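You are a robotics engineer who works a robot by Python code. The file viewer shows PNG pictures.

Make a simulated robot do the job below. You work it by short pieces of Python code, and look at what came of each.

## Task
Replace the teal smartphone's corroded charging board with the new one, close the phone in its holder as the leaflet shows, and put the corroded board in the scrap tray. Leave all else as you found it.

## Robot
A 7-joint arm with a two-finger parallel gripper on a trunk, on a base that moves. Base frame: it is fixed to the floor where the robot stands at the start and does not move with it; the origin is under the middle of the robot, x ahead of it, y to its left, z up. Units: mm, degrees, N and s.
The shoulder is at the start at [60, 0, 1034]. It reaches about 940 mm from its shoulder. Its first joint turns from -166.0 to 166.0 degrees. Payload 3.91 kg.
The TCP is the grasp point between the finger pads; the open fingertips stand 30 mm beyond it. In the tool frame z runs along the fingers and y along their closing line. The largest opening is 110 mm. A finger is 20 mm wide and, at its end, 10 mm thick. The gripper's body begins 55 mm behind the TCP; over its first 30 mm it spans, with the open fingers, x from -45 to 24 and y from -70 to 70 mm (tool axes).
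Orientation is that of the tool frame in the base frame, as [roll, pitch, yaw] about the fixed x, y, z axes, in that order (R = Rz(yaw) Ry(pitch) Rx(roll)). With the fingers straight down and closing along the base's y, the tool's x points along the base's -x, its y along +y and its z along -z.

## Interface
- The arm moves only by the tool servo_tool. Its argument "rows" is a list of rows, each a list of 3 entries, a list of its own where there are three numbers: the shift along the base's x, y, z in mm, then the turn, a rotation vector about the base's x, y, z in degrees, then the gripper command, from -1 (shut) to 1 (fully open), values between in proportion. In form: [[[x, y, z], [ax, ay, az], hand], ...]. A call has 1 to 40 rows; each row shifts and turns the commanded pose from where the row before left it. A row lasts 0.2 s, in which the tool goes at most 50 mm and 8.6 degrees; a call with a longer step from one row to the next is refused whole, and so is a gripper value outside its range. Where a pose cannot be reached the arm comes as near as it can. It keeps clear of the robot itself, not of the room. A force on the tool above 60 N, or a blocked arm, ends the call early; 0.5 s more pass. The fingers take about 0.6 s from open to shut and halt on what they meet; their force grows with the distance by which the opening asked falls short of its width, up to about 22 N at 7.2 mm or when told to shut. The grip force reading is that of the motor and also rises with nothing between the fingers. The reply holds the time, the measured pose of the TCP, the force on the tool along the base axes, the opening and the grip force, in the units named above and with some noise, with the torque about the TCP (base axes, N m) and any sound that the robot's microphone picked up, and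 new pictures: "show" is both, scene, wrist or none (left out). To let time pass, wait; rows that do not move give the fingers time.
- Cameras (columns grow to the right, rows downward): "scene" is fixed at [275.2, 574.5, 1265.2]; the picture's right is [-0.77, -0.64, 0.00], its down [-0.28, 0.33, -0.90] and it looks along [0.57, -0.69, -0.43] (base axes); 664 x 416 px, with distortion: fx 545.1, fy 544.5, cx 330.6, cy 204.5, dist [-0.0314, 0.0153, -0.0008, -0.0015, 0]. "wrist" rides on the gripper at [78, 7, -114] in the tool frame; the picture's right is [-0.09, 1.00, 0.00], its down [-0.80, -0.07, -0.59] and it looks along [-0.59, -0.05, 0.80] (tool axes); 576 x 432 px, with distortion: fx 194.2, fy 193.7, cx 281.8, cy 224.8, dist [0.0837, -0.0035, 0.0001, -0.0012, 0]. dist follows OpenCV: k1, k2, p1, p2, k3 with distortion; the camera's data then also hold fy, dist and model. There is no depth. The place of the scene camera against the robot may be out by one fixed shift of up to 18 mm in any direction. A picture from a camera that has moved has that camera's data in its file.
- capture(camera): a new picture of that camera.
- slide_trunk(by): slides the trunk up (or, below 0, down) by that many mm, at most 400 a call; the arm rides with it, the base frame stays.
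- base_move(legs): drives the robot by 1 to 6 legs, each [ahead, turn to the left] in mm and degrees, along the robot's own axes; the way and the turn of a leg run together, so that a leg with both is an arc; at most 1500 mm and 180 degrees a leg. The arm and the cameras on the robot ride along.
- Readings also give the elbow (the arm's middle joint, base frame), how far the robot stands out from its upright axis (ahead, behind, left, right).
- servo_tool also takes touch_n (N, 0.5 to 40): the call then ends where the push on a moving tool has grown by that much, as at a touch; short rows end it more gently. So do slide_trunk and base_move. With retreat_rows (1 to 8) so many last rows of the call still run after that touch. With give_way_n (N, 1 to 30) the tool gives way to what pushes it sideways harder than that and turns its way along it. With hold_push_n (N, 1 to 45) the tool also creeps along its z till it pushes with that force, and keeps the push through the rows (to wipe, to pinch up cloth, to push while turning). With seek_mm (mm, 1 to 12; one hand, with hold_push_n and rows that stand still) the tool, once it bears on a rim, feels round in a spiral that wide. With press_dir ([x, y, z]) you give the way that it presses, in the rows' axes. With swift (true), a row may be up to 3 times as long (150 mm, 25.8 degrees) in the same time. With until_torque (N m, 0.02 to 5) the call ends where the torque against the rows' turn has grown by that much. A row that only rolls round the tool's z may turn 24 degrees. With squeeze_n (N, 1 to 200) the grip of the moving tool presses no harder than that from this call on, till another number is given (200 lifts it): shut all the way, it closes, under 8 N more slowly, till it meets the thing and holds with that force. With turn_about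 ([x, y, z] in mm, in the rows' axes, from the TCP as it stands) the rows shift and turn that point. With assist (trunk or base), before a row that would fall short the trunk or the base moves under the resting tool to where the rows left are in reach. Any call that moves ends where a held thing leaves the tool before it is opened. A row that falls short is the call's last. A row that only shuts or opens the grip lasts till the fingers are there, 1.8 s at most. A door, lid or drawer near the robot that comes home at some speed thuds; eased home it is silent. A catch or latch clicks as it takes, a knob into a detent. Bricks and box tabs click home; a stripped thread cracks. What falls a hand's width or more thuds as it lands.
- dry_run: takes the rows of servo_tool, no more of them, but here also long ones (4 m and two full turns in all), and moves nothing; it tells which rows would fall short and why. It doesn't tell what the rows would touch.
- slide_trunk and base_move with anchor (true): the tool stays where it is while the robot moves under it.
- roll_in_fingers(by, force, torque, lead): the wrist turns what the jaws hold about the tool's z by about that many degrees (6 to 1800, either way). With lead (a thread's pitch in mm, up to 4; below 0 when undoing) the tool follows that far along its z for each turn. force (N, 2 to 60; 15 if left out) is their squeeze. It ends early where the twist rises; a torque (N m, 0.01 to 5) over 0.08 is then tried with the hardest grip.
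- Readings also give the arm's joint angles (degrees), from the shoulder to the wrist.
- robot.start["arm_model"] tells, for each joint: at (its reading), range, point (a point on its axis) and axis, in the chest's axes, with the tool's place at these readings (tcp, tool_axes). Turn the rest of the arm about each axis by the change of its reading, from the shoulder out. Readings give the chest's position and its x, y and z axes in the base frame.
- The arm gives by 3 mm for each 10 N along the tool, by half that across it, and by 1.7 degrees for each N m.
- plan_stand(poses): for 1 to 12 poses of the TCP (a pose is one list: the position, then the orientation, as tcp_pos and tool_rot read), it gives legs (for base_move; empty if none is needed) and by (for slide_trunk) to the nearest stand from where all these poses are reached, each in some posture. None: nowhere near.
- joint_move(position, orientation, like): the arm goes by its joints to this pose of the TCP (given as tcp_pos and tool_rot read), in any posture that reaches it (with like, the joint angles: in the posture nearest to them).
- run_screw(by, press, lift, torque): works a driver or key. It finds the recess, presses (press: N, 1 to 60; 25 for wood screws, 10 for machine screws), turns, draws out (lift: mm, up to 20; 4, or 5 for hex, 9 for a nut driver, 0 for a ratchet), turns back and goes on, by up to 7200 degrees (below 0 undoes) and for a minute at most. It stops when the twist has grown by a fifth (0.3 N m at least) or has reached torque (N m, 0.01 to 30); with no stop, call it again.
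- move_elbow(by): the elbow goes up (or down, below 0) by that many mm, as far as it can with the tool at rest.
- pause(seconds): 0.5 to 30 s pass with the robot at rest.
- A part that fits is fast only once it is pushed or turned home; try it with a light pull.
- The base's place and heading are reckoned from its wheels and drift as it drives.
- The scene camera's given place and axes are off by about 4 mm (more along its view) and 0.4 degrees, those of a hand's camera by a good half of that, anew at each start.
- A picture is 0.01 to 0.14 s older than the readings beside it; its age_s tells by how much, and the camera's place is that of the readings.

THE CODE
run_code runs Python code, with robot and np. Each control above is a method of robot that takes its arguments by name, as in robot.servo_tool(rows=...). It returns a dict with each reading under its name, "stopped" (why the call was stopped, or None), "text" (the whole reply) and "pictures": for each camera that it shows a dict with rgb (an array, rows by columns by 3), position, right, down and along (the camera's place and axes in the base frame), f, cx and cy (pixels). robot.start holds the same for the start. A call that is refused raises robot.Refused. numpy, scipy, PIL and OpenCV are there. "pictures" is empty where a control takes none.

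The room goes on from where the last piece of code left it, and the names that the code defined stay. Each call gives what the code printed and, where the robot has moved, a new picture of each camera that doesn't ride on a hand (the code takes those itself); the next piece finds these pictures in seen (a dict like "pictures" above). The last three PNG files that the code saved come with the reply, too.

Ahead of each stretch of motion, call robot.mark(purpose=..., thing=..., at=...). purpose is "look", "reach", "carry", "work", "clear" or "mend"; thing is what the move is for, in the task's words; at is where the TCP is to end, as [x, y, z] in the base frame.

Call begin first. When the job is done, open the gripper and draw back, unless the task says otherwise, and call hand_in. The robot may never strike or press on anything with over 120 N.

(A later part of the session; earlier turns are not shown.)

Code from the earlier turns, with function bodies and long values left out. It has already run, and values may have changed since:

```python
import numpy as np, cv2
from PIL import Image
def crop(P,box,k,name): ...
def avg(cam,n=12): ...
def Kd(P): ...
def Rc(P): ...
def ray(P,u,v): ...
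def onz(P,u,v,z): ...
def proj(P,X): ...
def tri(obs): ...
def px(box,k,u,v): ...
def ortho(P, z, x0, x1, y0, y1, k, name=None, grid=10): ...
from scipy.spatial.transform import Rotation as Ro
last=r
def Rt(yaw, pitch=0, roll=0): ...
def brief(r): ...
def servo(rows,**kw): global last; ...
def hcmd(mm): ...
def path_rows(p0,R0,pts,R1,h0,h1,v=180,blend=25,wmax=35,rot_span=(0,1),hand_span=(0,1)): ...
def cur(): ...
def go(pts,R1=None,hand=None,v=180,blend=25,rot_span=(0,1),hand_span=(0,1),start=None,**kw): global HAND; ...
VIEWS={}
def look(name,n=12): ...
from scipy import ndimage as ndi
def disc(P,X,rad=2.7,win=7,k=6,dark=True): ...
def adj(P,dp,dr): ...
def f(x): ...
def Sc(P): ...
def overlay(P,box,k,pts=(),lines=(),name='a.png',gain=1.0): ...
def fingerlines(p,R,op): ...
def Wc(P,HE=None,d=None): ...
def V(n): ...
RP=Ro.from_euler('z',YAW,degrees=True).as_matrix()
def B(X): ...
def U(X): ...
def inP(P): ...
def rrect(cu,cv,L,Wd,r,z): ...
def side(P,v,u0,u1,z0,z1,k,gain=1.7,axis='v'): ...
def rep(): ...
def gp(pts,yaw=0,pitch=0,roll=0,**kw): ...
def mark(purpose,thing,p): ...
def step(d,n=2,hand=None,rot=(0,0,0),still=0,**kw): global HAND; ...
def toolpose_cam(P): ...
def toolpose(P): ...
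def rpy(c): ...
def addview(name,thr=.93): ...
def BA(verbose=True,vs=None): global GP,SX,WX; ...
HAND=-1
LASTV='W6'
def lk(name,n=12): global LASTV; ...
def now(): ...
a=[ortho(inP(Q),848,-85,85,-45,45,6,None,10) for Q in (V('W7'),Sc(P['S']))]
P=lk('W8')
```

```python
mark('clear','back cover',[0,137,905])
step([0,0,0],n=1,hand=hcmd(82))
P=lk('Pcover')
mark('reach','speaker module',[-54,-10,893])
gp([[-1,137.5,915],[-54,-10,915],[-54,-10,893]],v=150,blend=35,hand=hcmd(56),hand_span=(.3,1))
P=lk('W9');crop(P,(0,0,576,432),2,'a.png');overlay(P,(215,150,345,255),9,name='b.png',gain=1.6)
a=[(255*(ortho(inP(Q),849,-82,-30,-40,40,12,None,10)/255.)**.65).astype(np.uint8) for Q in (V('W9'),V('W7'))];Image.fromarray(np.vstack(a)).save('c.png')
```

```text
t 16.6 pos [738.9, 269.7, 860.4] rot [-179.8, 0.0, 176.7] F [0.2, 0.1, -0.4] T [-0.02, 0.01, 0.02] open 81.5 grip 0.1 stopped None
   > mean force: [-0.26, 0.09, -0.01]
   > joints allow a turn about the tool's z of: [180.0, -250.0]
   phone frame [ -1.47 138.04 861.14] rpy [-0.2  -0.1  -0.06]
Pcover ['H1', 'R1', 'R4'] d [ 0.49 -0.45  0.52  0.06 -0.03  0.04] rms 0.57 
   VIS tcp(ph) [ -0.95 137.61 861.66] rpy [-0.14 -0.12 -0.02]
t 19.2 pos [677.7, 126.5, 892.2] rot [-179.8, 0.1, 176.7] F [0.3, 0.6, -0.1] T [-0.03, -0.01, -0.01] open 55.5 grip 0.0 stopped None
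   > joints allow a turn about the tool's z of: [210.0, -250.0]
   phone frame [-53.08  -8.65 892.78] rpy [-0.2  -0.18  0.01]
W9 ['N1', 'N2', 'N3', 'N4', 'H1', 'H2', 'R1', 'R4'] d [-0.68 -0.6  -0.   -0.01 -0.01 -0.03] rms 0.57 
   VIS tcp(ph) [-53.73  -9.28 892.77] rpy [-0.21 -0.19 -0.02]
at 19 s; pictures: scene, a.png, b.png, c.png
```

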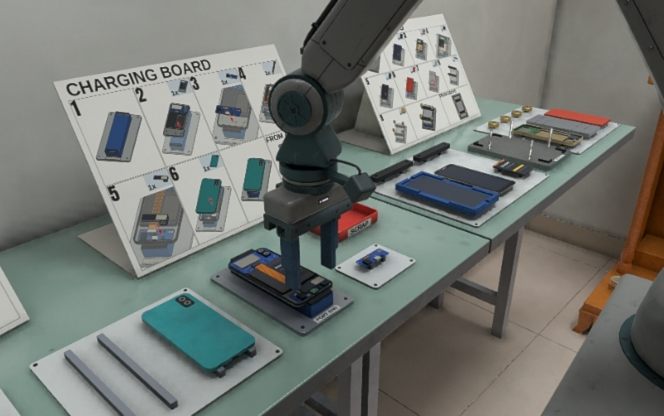

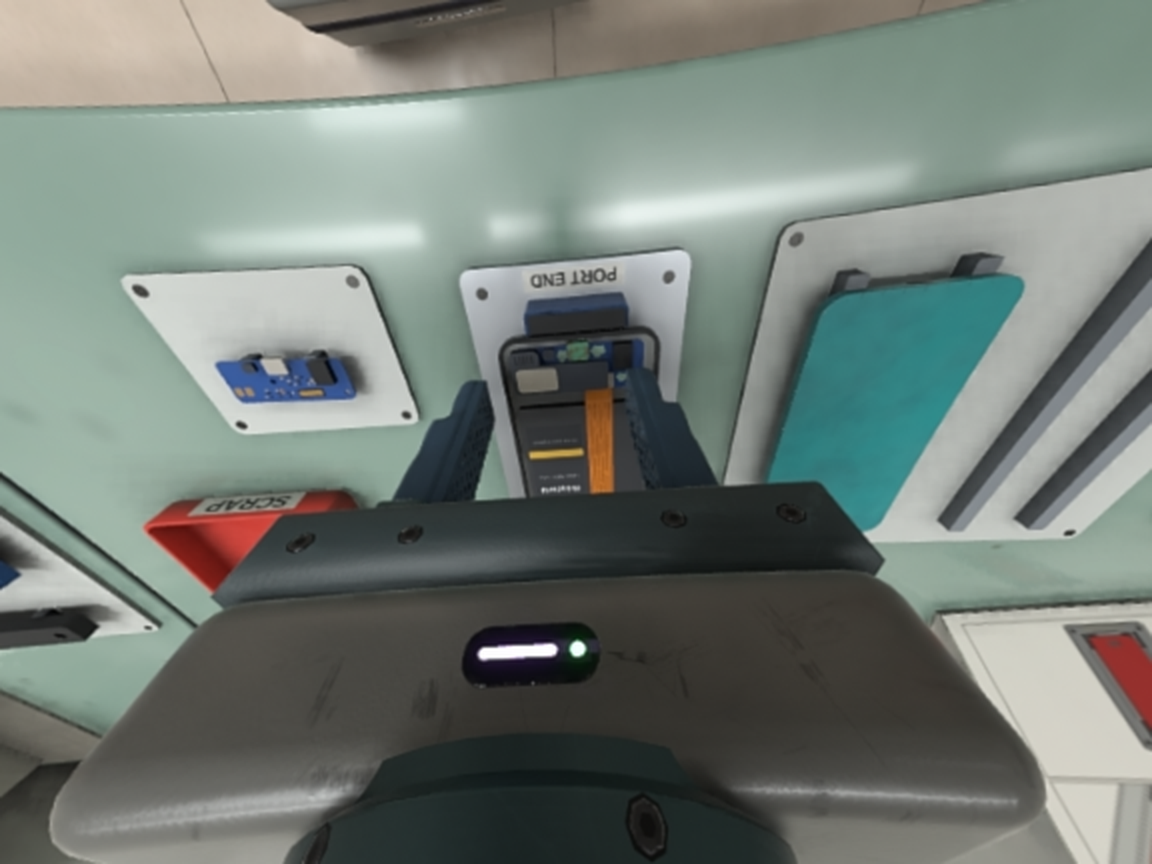

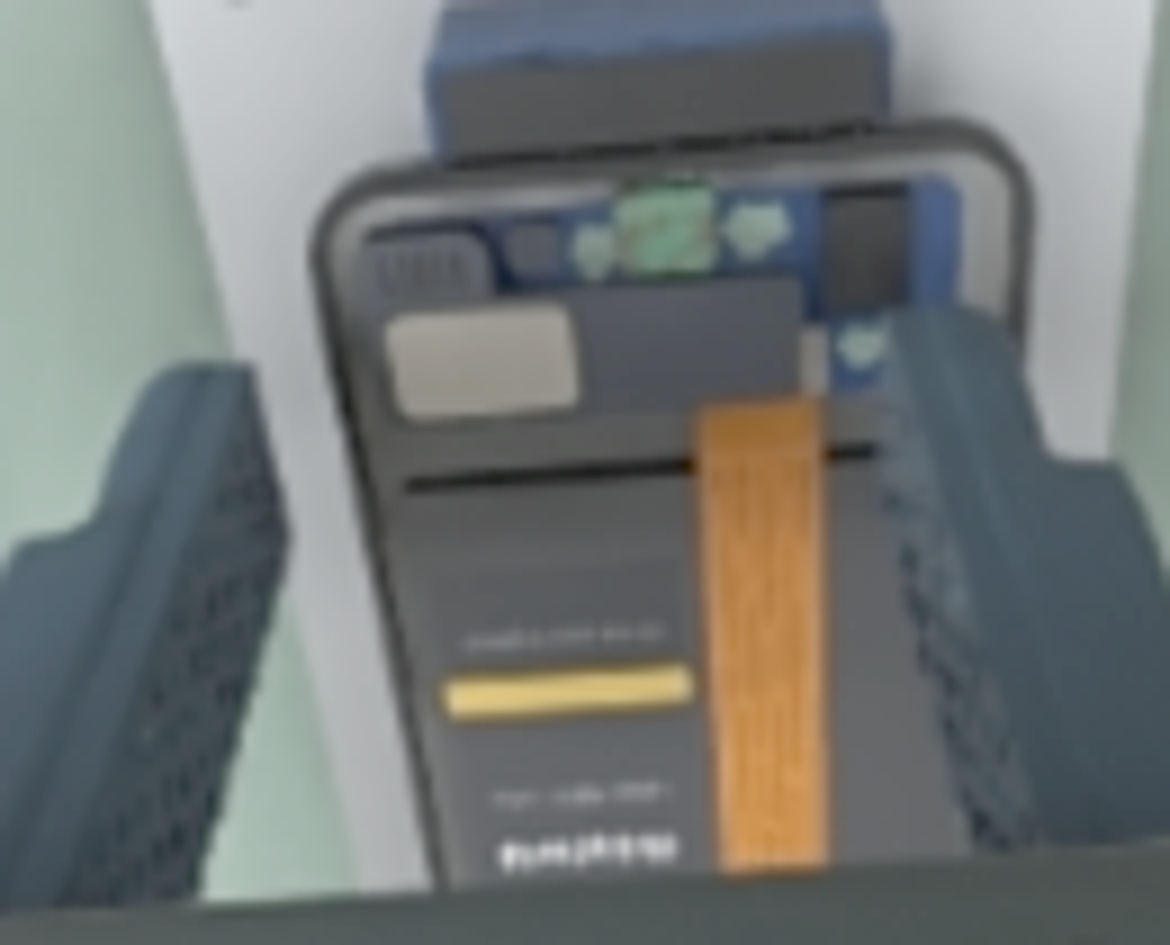

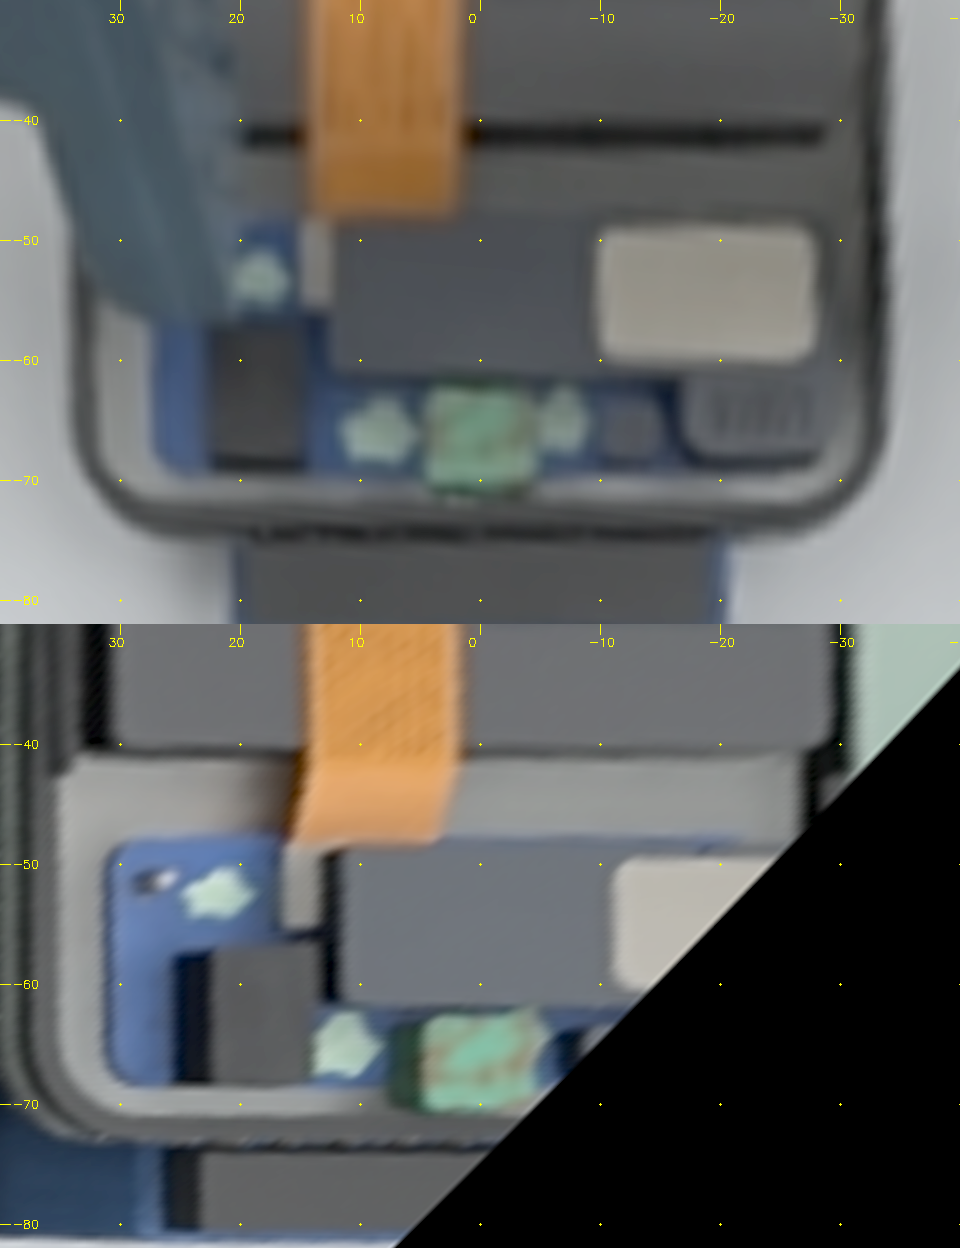

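```python
def sample(P,X):
    q=proj(P,X.reshape(-1,3));return np.stack([ndi.map_coordinates(P['rgb'][...,c].astype(float),[q[:,1],q[:,0]],order=3) for c in range(3)],-1).reshape(X.shape)
def prof(P,z,ur,vr,along='v',d=.1):
    us=np.arange(*ur,d if along=='u' else .25);vs=np.arange(*vr,d if along=='v' else .25);A,Bq=np.meshgrid(us,vs,indexing='ij')
    s=sample(inP(P),np.stack([A,Bq,np.full_like(A,z)],-1));return (vs,s.mean(0)) if along=='v' else (us,s.mean(1))
def plot(rows,name,w=1200,h=190):
    ims=[]
    for title,(x,Y) in rows:
        im=np.full((h,w,3),255,np.uint8);X=(x-x[0])/(x[-1]-x[0])*(w-1);mx=Y.max()*1.1
        stp=1 if x[-1]-x[0]<35 else 2
        for t in np.arange(np.ceil(x[0]),x[-1],stp):
            c=int((t-x[0])/(x[-1]-x[0])*(w-1));cv2.line(im,(c,0),(c,h),(220,220,220),1);cv2.putText(im,'%g'%t,(c-8,h-4),0,.35,(0,0,0),1)
        for c,col in enumerate([(255,0,0),(0,160,0),(0,0,255)]): cv2.polylines(im,[np.stack([X,h-15-Y[:,c]/mx*(h-15)],1).astype(np.int32)],False,col,1,cv2.LINE_AA)
        cv2.putText(im,title,(5,14),0,.5,(0,0,0),1);im[-1]=0;ims.append(im)
    Image.fromarray(np.vstack(ims)).save(name)
S7=Sc(VIEWS['W7']['S'])
plot([(n,prof(P,848,(-38,-23),(-4,20))) for n,P in [('W9',V('W9')),('W7',V('W7')),('W8',V('W8')),('S',S7)]]+[(n,prof(P,848,(-14,-11.5),(-34,4))) for n,P in [('W9',V('W9')),('W7',V('W7'))]],'a.png')
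plot([(n,prof(P,850,(-55,-51),(-36,18))) for n,P in [('W9',V('W9')),('W7',V('W7')),('S',S7)]]+[(n,prof(P,850,(-80,-34),(-22,-19),'u')) for n,P in [('W9',V('W9')),('W7',V('W7')),('S',S7)]],'b.png')
overlay(VIEWS['W7'],(0,85,190,280),6,name='c.png',gain=1.5)
for n,P in [('W9',V('W9')),('W7',V('W7')),('S',S7)]: print(n,U(P['position']))
```

```text
W9 [-131.54    0.6  1005.86]
W7 [-78.82 147.42 980.86]
S [-477.99  419.8  1255.07]
at 19 s; pictures: a.png, b.png, c.png
```

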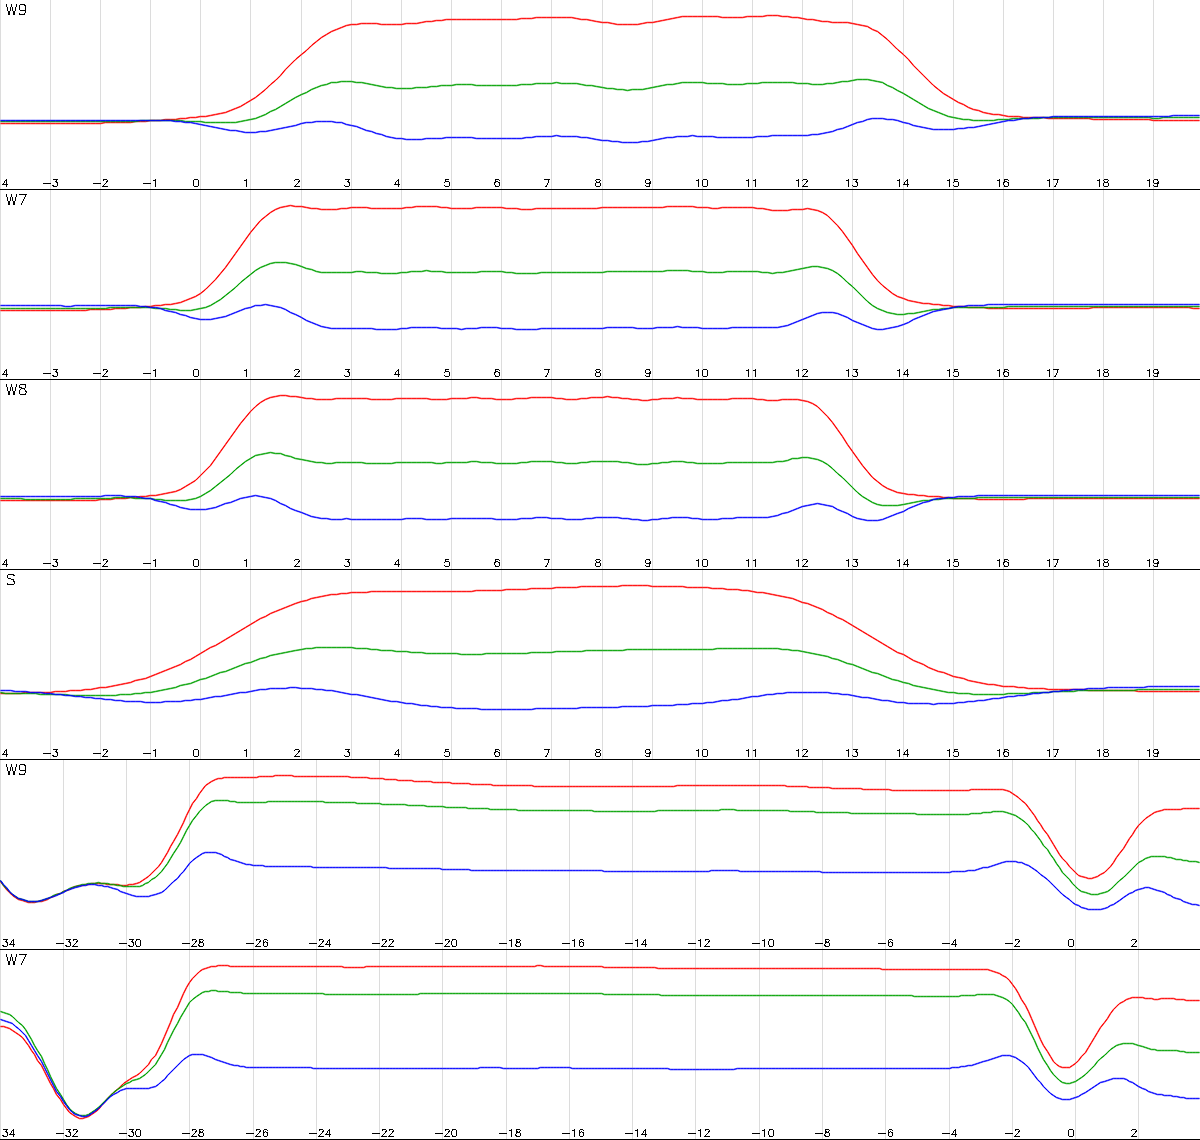

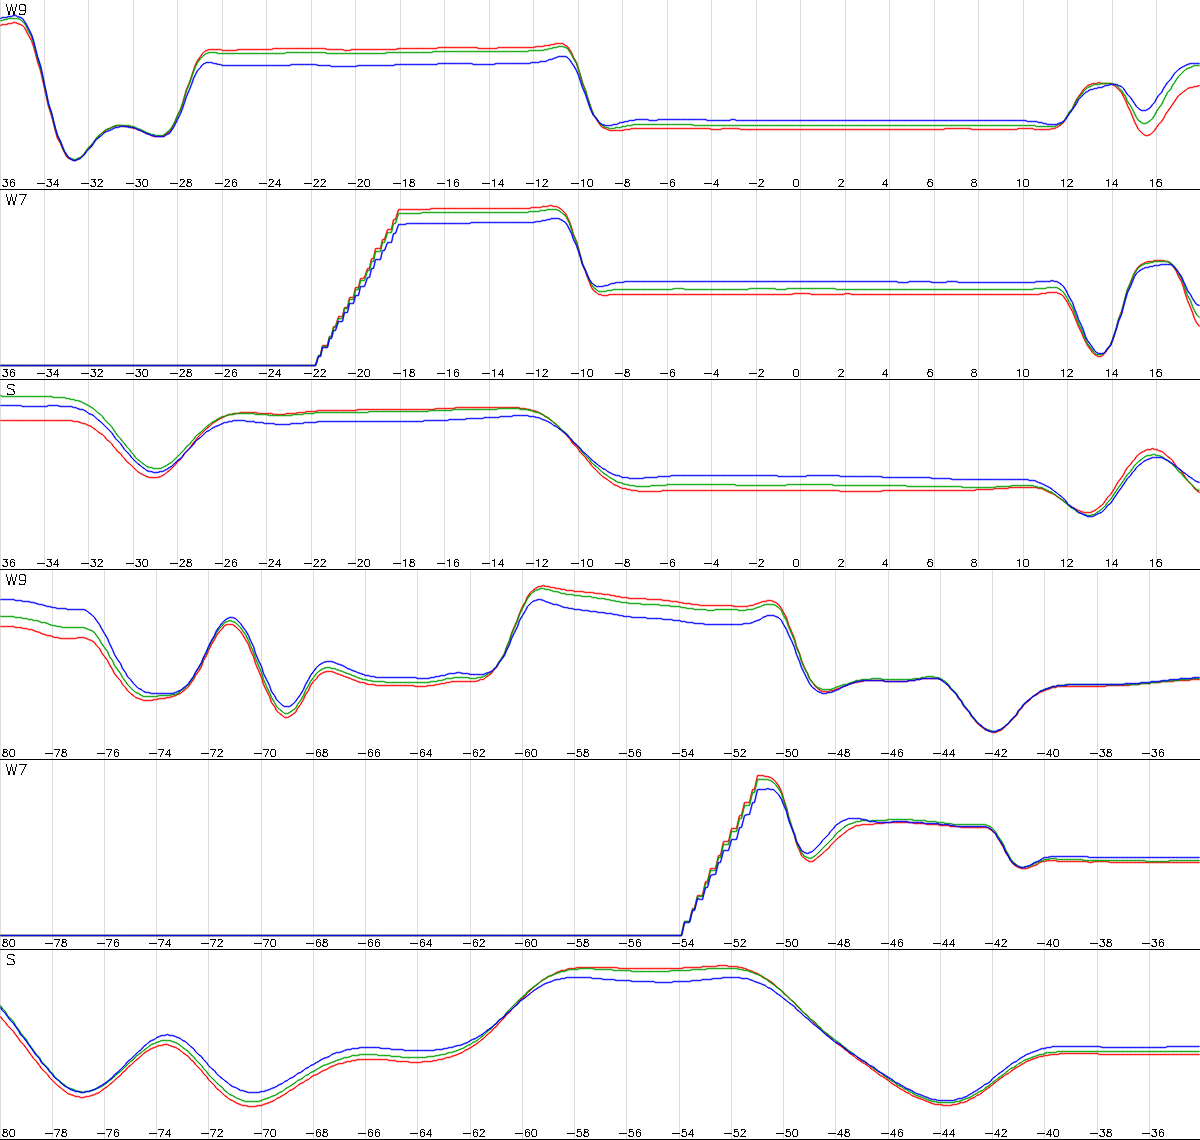

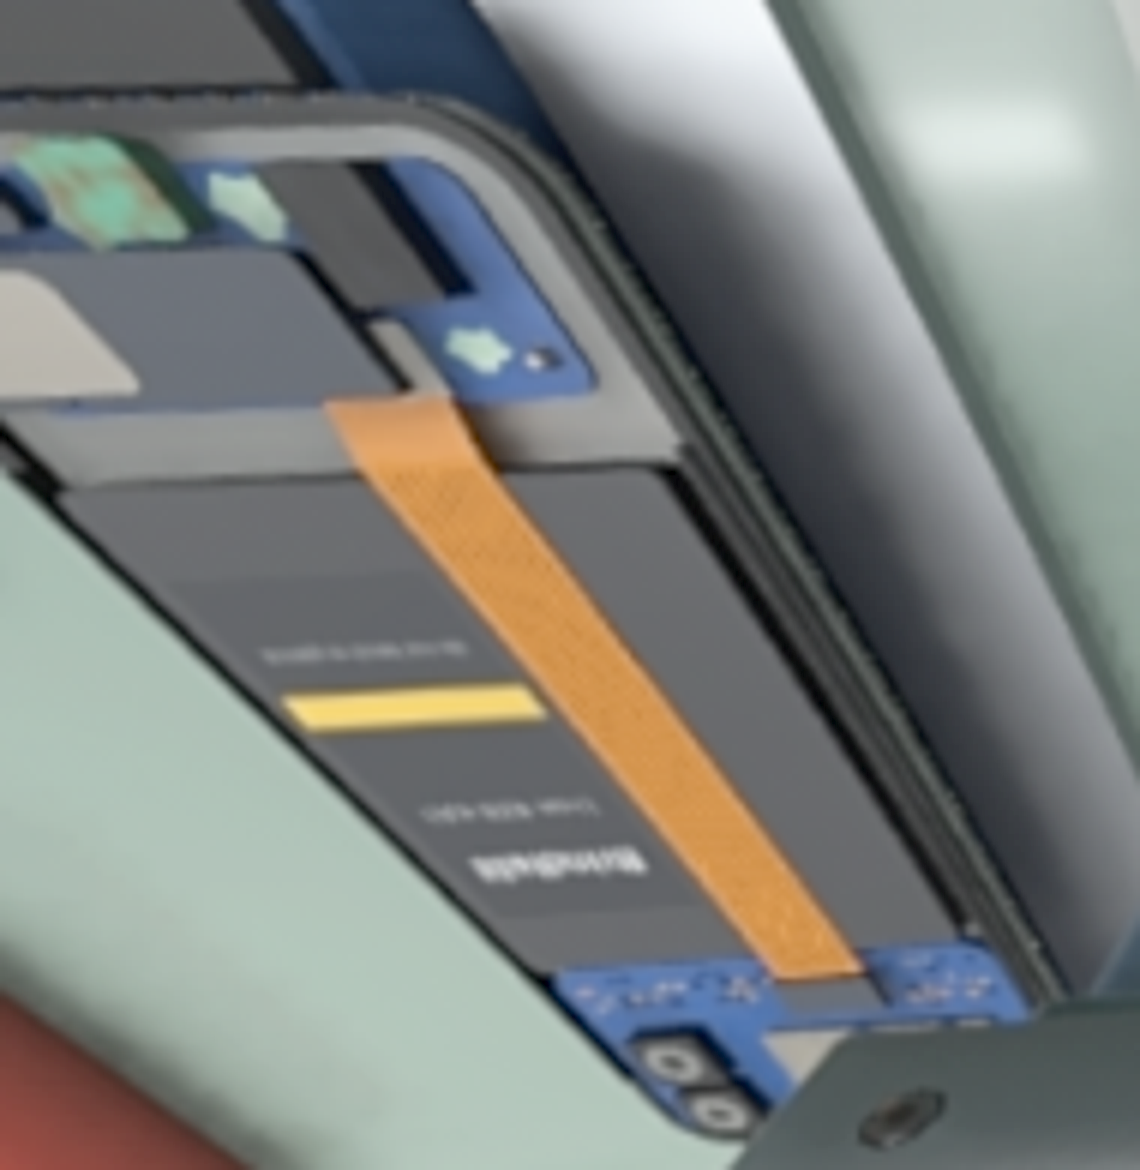

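```python
mark('reach','speaker module',[-49.5,-8.4,878.7])
gp([[-49.5,-8.4,883.5]],pitch=-7,hand=hcmd(45),v=20)
P=lk('W10');c=V('W10')
overlay(c,(225,150,345,250),10,name='a.png',gain=1.6,lines=fingerlines(c['p'],c['R'],last['opening']))
overlay(Sc(P['S']),(255,245,345,320),12,name='b.png',gain=1.6)
```

```text
t 20.3 pos [681.9, 124.8, 884.3] rot [179.7, 6.6, 177.0] F [0.7, 0.2, 0.7] T [0.01, 0.01, -0.01] open 44.4 grip 0.1 stopped None
   > joints allow a turn about the tool's z of: [210.0, -250.0]
   phone frame [-50.03  -9.63 884.13] rpy [ 0.37 -6.72  0.3 ]
W10 ['N1', 'N2', 'N3', 'N4', 'H1', 'H2', 'R1', 'R4'] d [ 0.5   0.24 -0.21  0.02 -0.06 -0.09] rms 0.61 
   VIS tcp(ph) [-49.54  -9.36 883.92] rpy [ 0.39 -6.78  0.21]
at 20 s; pictures: scene, a.png, b.png
```

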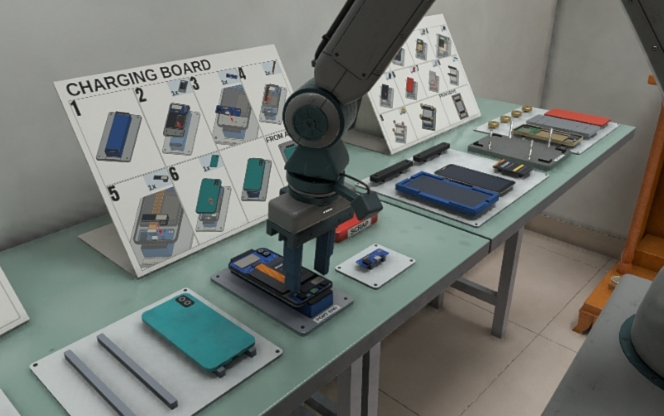

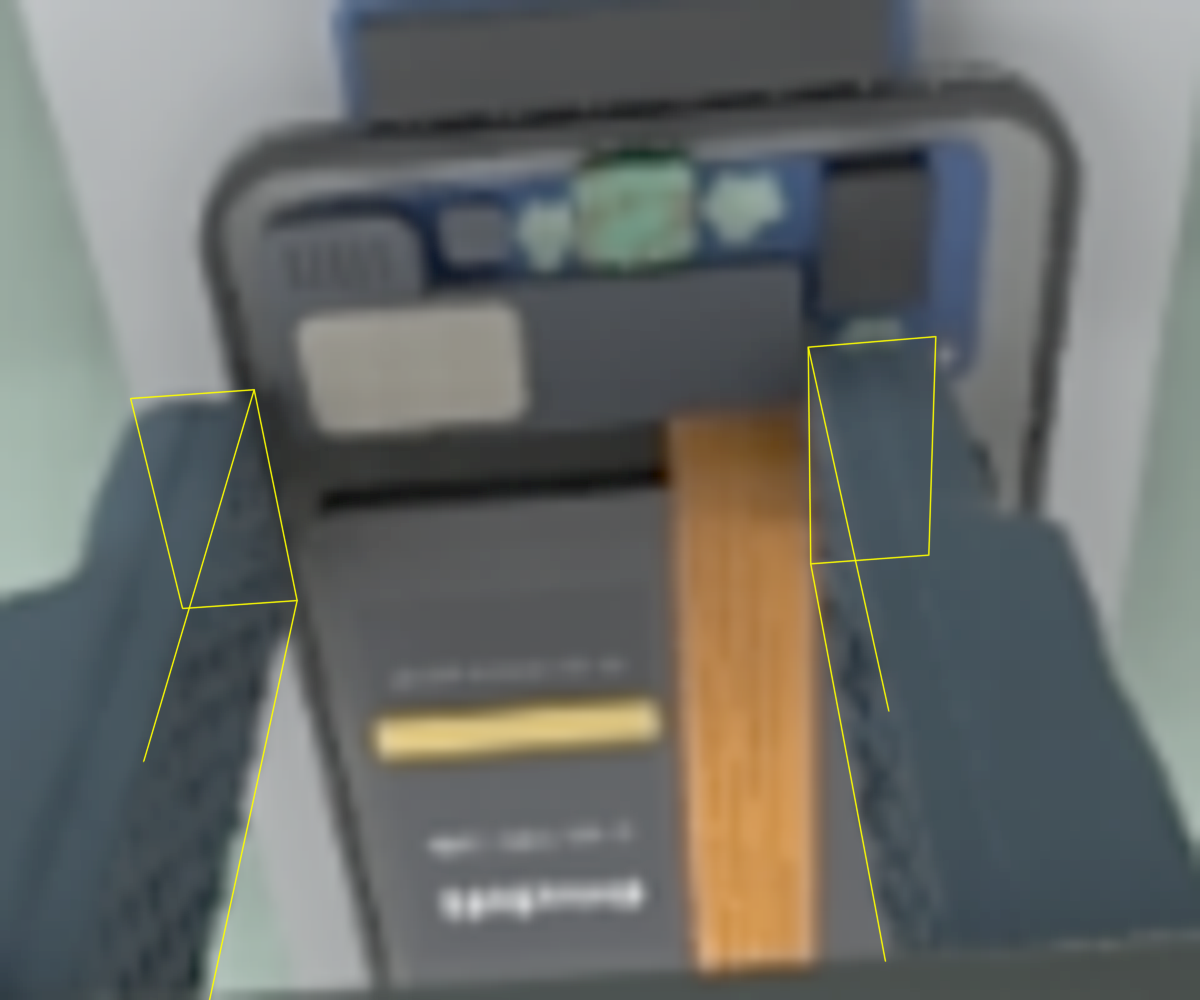

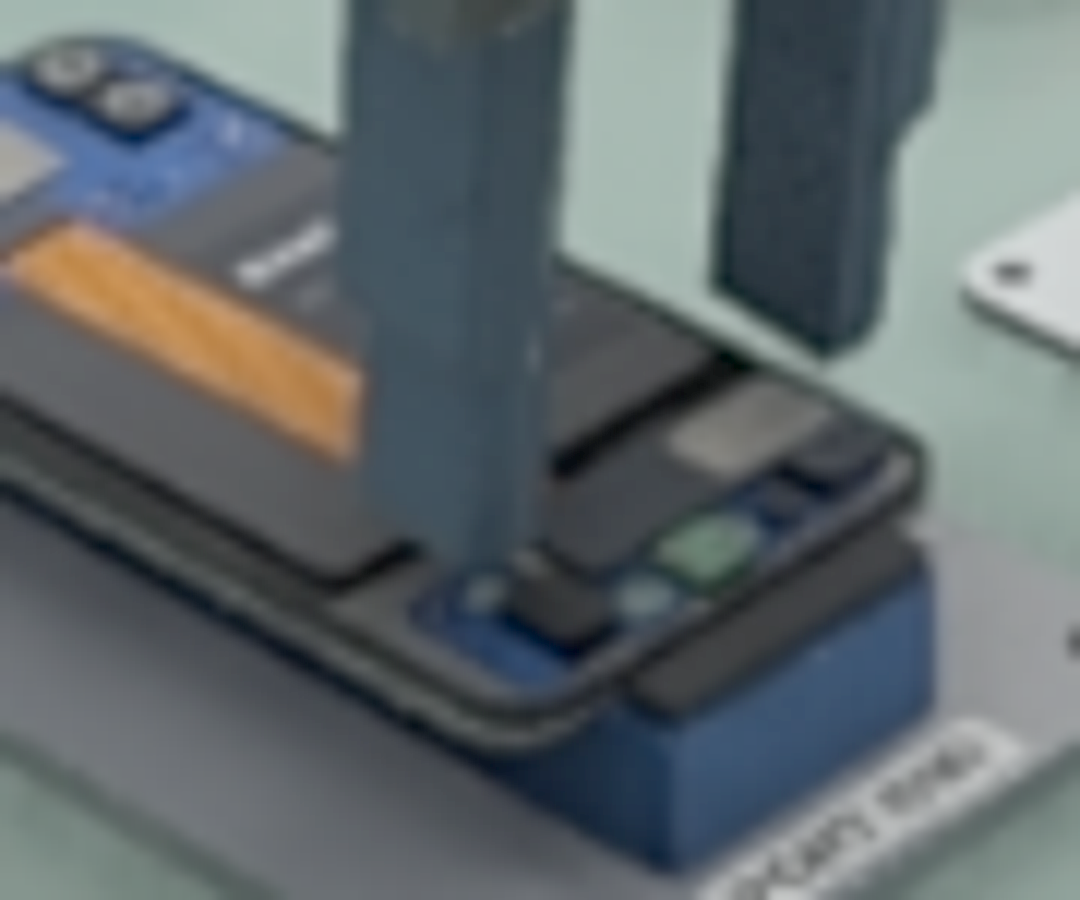

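```python
def steps(L,**kw):
    rows=[]
    for it in L:
        d=it[0];n=it[1];rot=it[2] if len(it)>2 else (0,0,0)
        rows+=[[(RP@np.array(d,float)/n).tolist(),(RP@np.array(rot,float)/n).tolist(),HAND]]*n
    return servo(rows,**kw)
def tips(name):
    c=inP(V(name));op=VIEWS[name]['reading']['opening']
    print('   tip corners +v',c['p']+c['R']@[10,op/2,30],c['p']+c['R']@[-10,op/2,30],' -v',c['p']+c['R']@[10,-op/2,30],c['p']+c['R']@[-10,-op/2,30])
steps([([0,0.9,-1.5],2,(-.2,0,-.15)),([0,0,-4.8],8)],touch_n=1.5)
P=lk('W11');c=V('W11');tips('W11')
overlay(c,(225,150,345,250),10,name='a.png',gain=1.6)
overlay(Sc(P['S']),(255,245,345,320),12,name='b.png',gain=1.6)
```

```text
t 22.0 pos [680.8, 125.8, 881.2] rot [-179.6, 6.7, 177.0] F [-0.4, 0.0, 1.1] T [-0.01, 0.02, -0.01] open 44.4 grip 0.1 stopped stopped in row 6: the force on the tool changed by as much as was asked; the commanded pose now lies on the row's line, as far along as the tool got
   > joints allow a turn about the tool's z of: [210.0, -250.0]
   > stopped in row 6: the force on the tool changed by as much as was asked; the commanded pose now lies on the row's line, as far along as the tool got
W11 ['N1', 'N2', 'N3', 'N4', 'H1', 'H2', 'R1'] d [ 0.17  0.2  -0.7   0.02 -0.   -0.01] rms 0.42 
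   VIS tcp(ph) [-49.88  -8.47 881.16] rpy [-0.36 -6.73  0.31]
   tip corners +v [-56.4   13.51 850.06] [-36.53  13.62 852.4 ]  -v [-56.19 -30.89 850.34] [-36.32 -30.78 852.68]
at 22 s; pictures: scene, a.png, b.png
```

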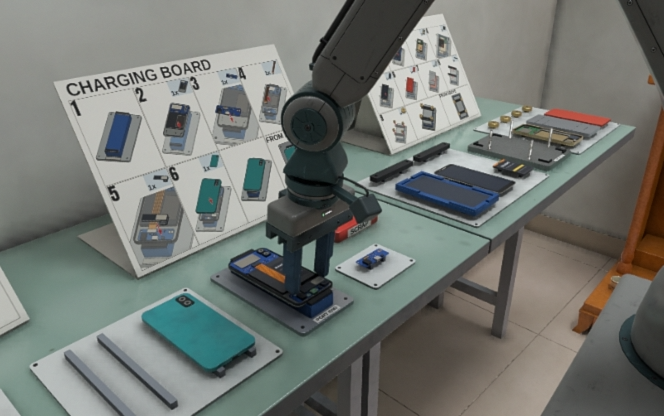

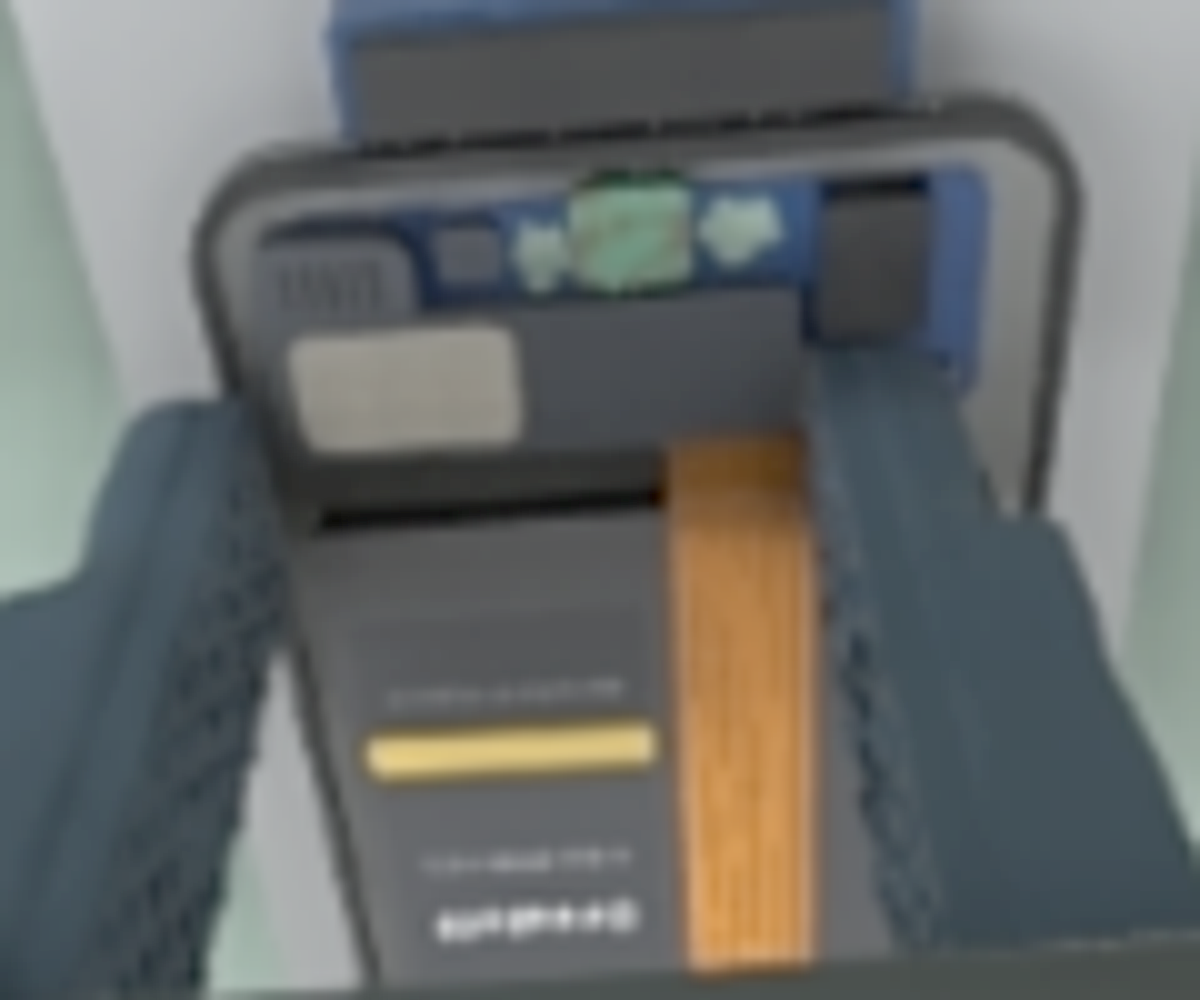

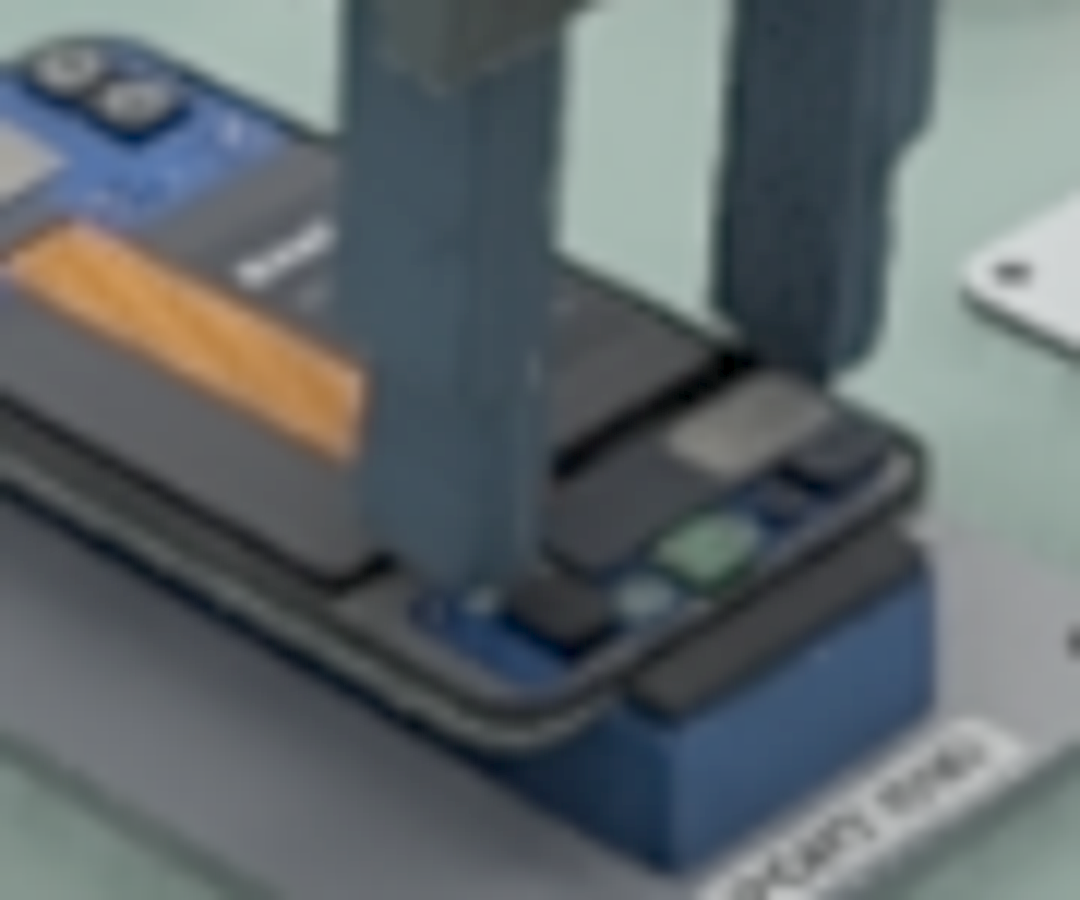

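```python
def pause(t=.5):
    global last
    last=robot.pause(seconds=t);brief(last);return last
pause(.6)
P=lk('W12');tips('W12')
plot([(n,prof(P,849.2,(-72,-50),(19.5,21.5),'u')) for n,P in [('W9',V('W9')),('W10',V('W10')),('W12',V('W12')),('W7',V('W7'))]]+[(n,prof(P,849.2,(-60,-58),(8,32))) for n,P in [('W10',V('W10')),('W7',V('W7'))]],'b.png')
a=[(255*(ortho(inP(Q),849.2,-76,-36,-40,40,14,None,5)/255.)**.55).astype(np.uint8) for Q in (V('W10'),V('W12'))];Image.fromarray(np.vstack(a)).save('c.png')
```

```text
t 22.6 pos [680.8, 125.9, 881.2] rot [-179.6, 6.7, 177.0] F [0.3, -0.7, -0.8] T [-0.01, -0.01, -0.02] open 44.4 grip 0.1 stopped None
   > mean force: [0.08, -0.42, 0.85]
W12 ['N1', 'N2', 'N3', 'N4', 'H1', 'H2', 'R1'] d [ 0.18  0.18 -0.69  0.01 -0.01 -0.01] rms 0.54 
   VIS tcp(ph) [-49.87  -8.38 881.18] rpy [-0.37 -6.74  0.32]
   tip corners +v [-56.39  13.6  850.07] [-36.53  13.71 852.42]  -v [-56.18 -30.8  850.35] [-36.31 -30.69 852.7 ]
at 23 s; pictures: scene, b.png, c.png
```

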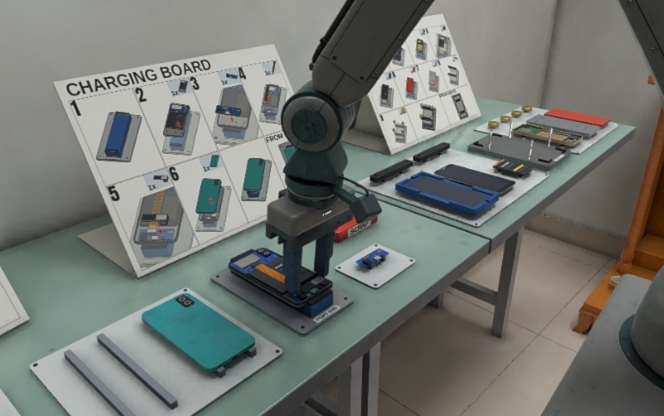

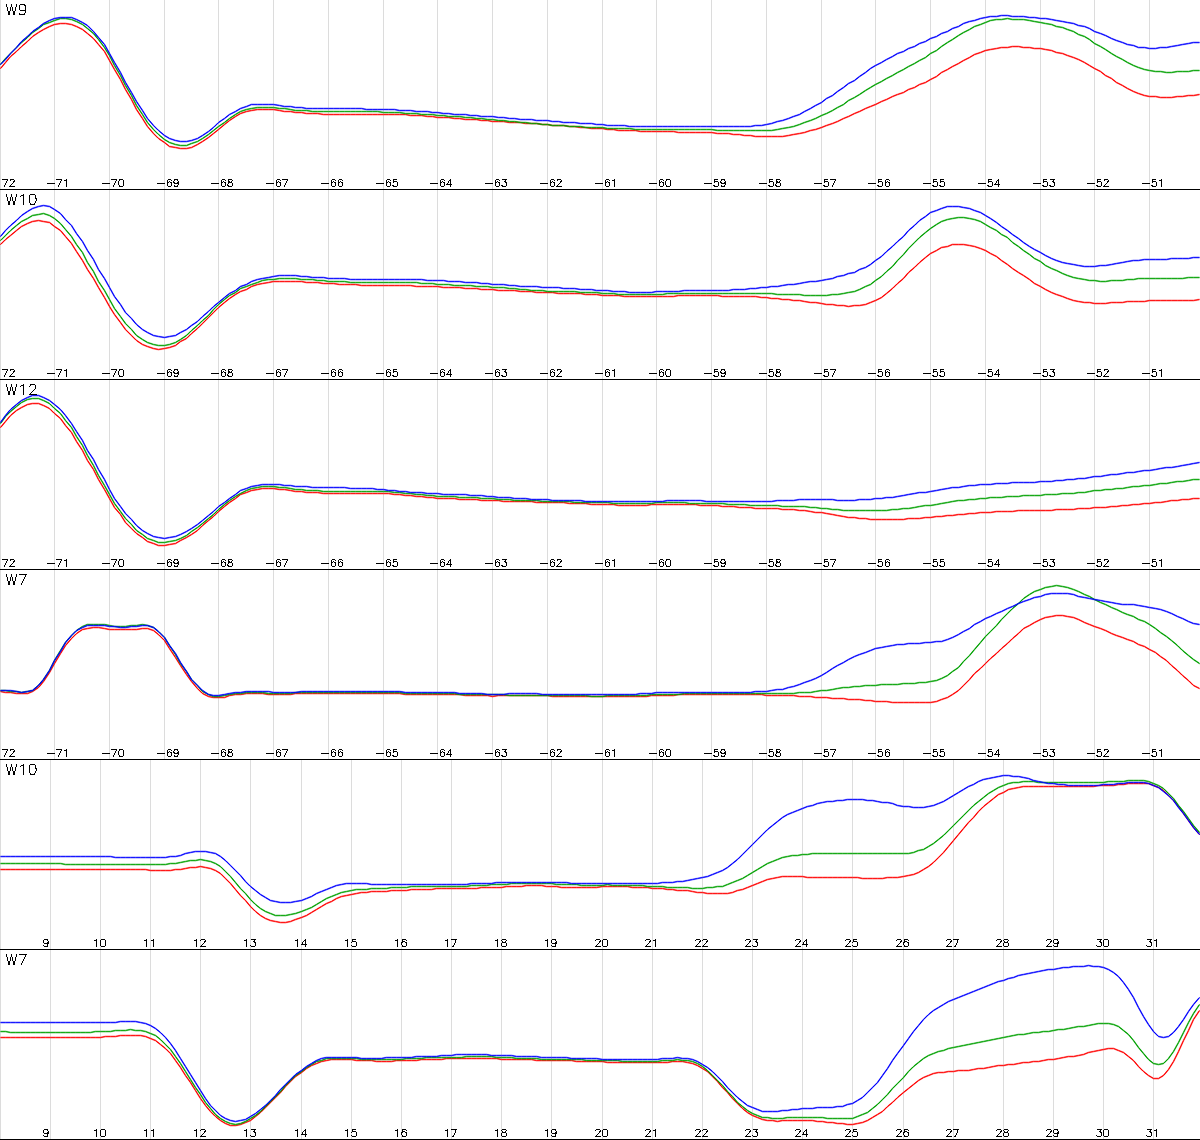

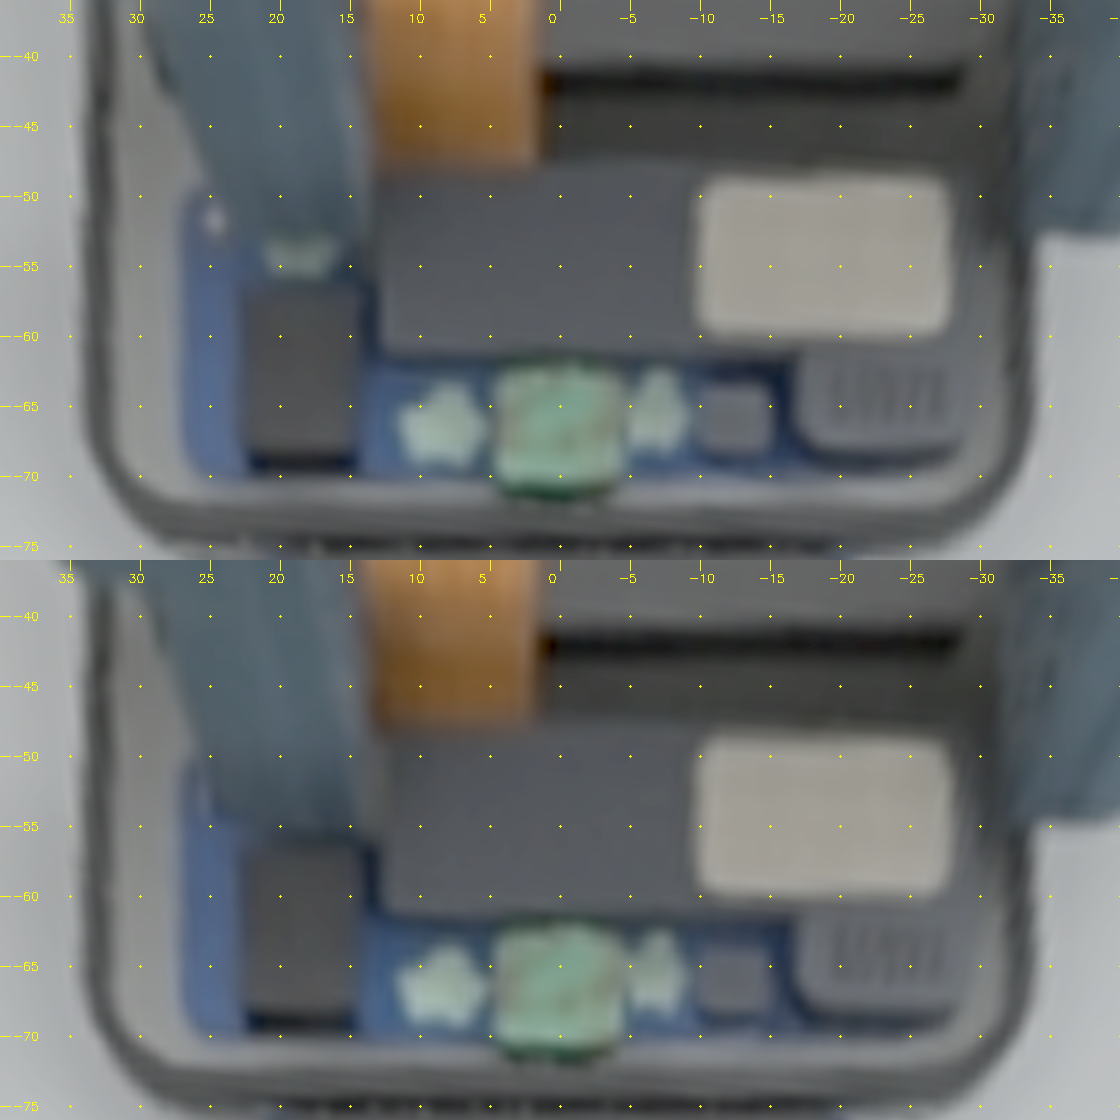

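```python
steps([([1.4,0.2,0.4],2)])
steps([([0,0,-3.6],6)],touch_n=2.0)
P=lk('W13');c=V('W13');tips('W13')
overlay(c,(225,150,345,250),10,name='a.png',gain=1.8)
```

```text
t 23.2 pos [682.7, 127.5, 882.0] rot [-179.6, 6.7, 177.0] F [0.3, 0.3, 0.0] T [-0.01, 0.01, 0.02] open 44.4 grip 0.1 stopped None
   > joints allow a turn about the tool's z of: [210.0, -250.0]
t 24.4 pos [682.7, 127.5, 881.7] rot [-179.6, 6.7, 177.0] F [0.0, -0.9, 0.5] T [-0.01, -0.01, 0.02] open 44.4 grip 0.1 stopped stopped in row 3: the force on the tool changed by as much as was asked; the commanded pose now lies on the row's line, as far along as the tool got
   > joints allow a turn about the tool's z of: [210.0, -250.0]
   > stopped in row 3: the force on the tool changed by as much as was asked; the commanded pose now lies on the row's line, as far along as the tool got
W13 ['N1', 'N2', 'N3', 'N4', 'H1', 'H2', 'R1'] d [ 0.16 -0.34 -1.02  0.03 -0.06 -0.01] rms 0.7 
   VIS tcp(ph) [-48.01  -7.8  881.21] rpy [-0.36 -6.8   0.3 ]
   tip corners +v [-54.49  14.18 850.1 ] [-34.63  14.28 852.47]  -v [-54.29 -30.22 850.38] [-34.43 -30.12 852.75]
at 24 s; pictures: scene, a.png
```

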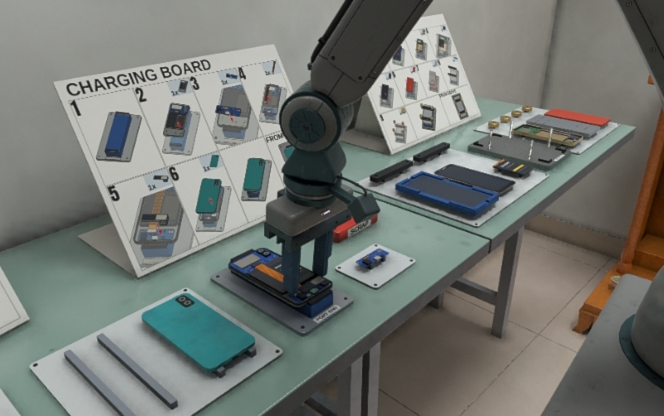

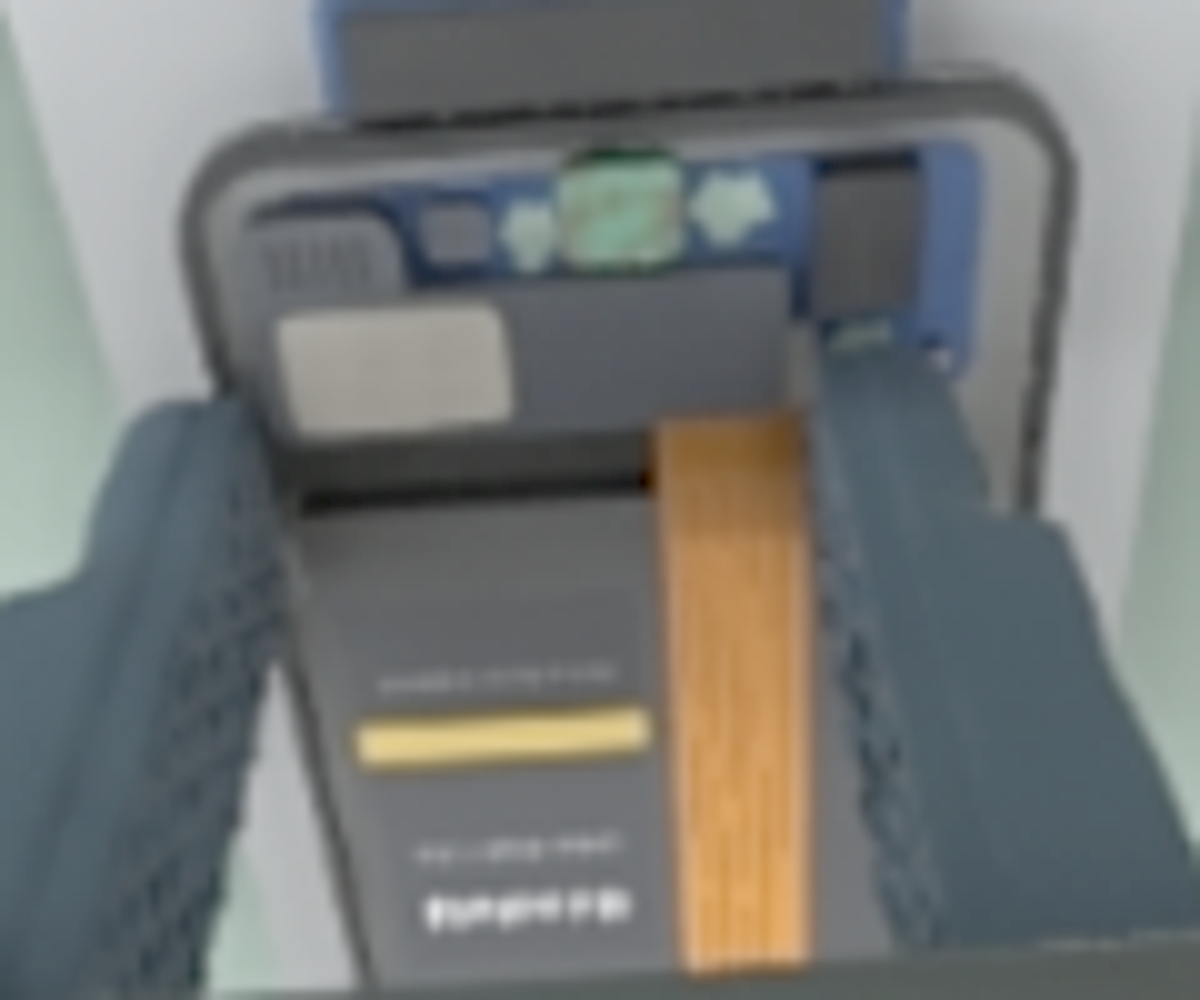

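```python
steps([([0,0,-1.6],2),([0,0,0],3)])
P=lk('W14');c=V('W14');tips('W14')
overlay(Sc(P['S']),(275,262,340,310),16,name='b.png',gain=1.8,lines=fingerlines(c['p'],c['R'],last['opening']))
overlay(Sc(P['S']),(275,262,340,310),16,name='c.png',gain=1.8)
```

```text
t 25.5 pos [684.2, 126.1, 880.7] rot [-179.8, 6.8, 177.0] F [-0.9, -1.1, 4.4] T [0.06, 0.04, 0.02] open 44.5 grip 0.2 stopped None
   > mean force: [-0.18, -0.64, 4.68]
   > joints allow a turn about the tool's z of: [210.0, -250.0]
W14 ['N1', 'N2', 'N3', 'N4', 'H1', 'H2', 'R1', 'R4'] d [-0.29  0.74 -0.55 -0.02  0.01 -0.02] rms 0.67 
   VIS tcp(ph) [-47.97  -7.81 880.85] rpy [-0.19 -6.79  0.28]
   tip corners +v [-54.45  14.31 849.8 ] [-34.59  14.41 852.16]  -v [-54.25 -30.19 849.95] [-34.39 -30.09 852.31]
at 26 s; pictures: scene, b.png, c.png
```

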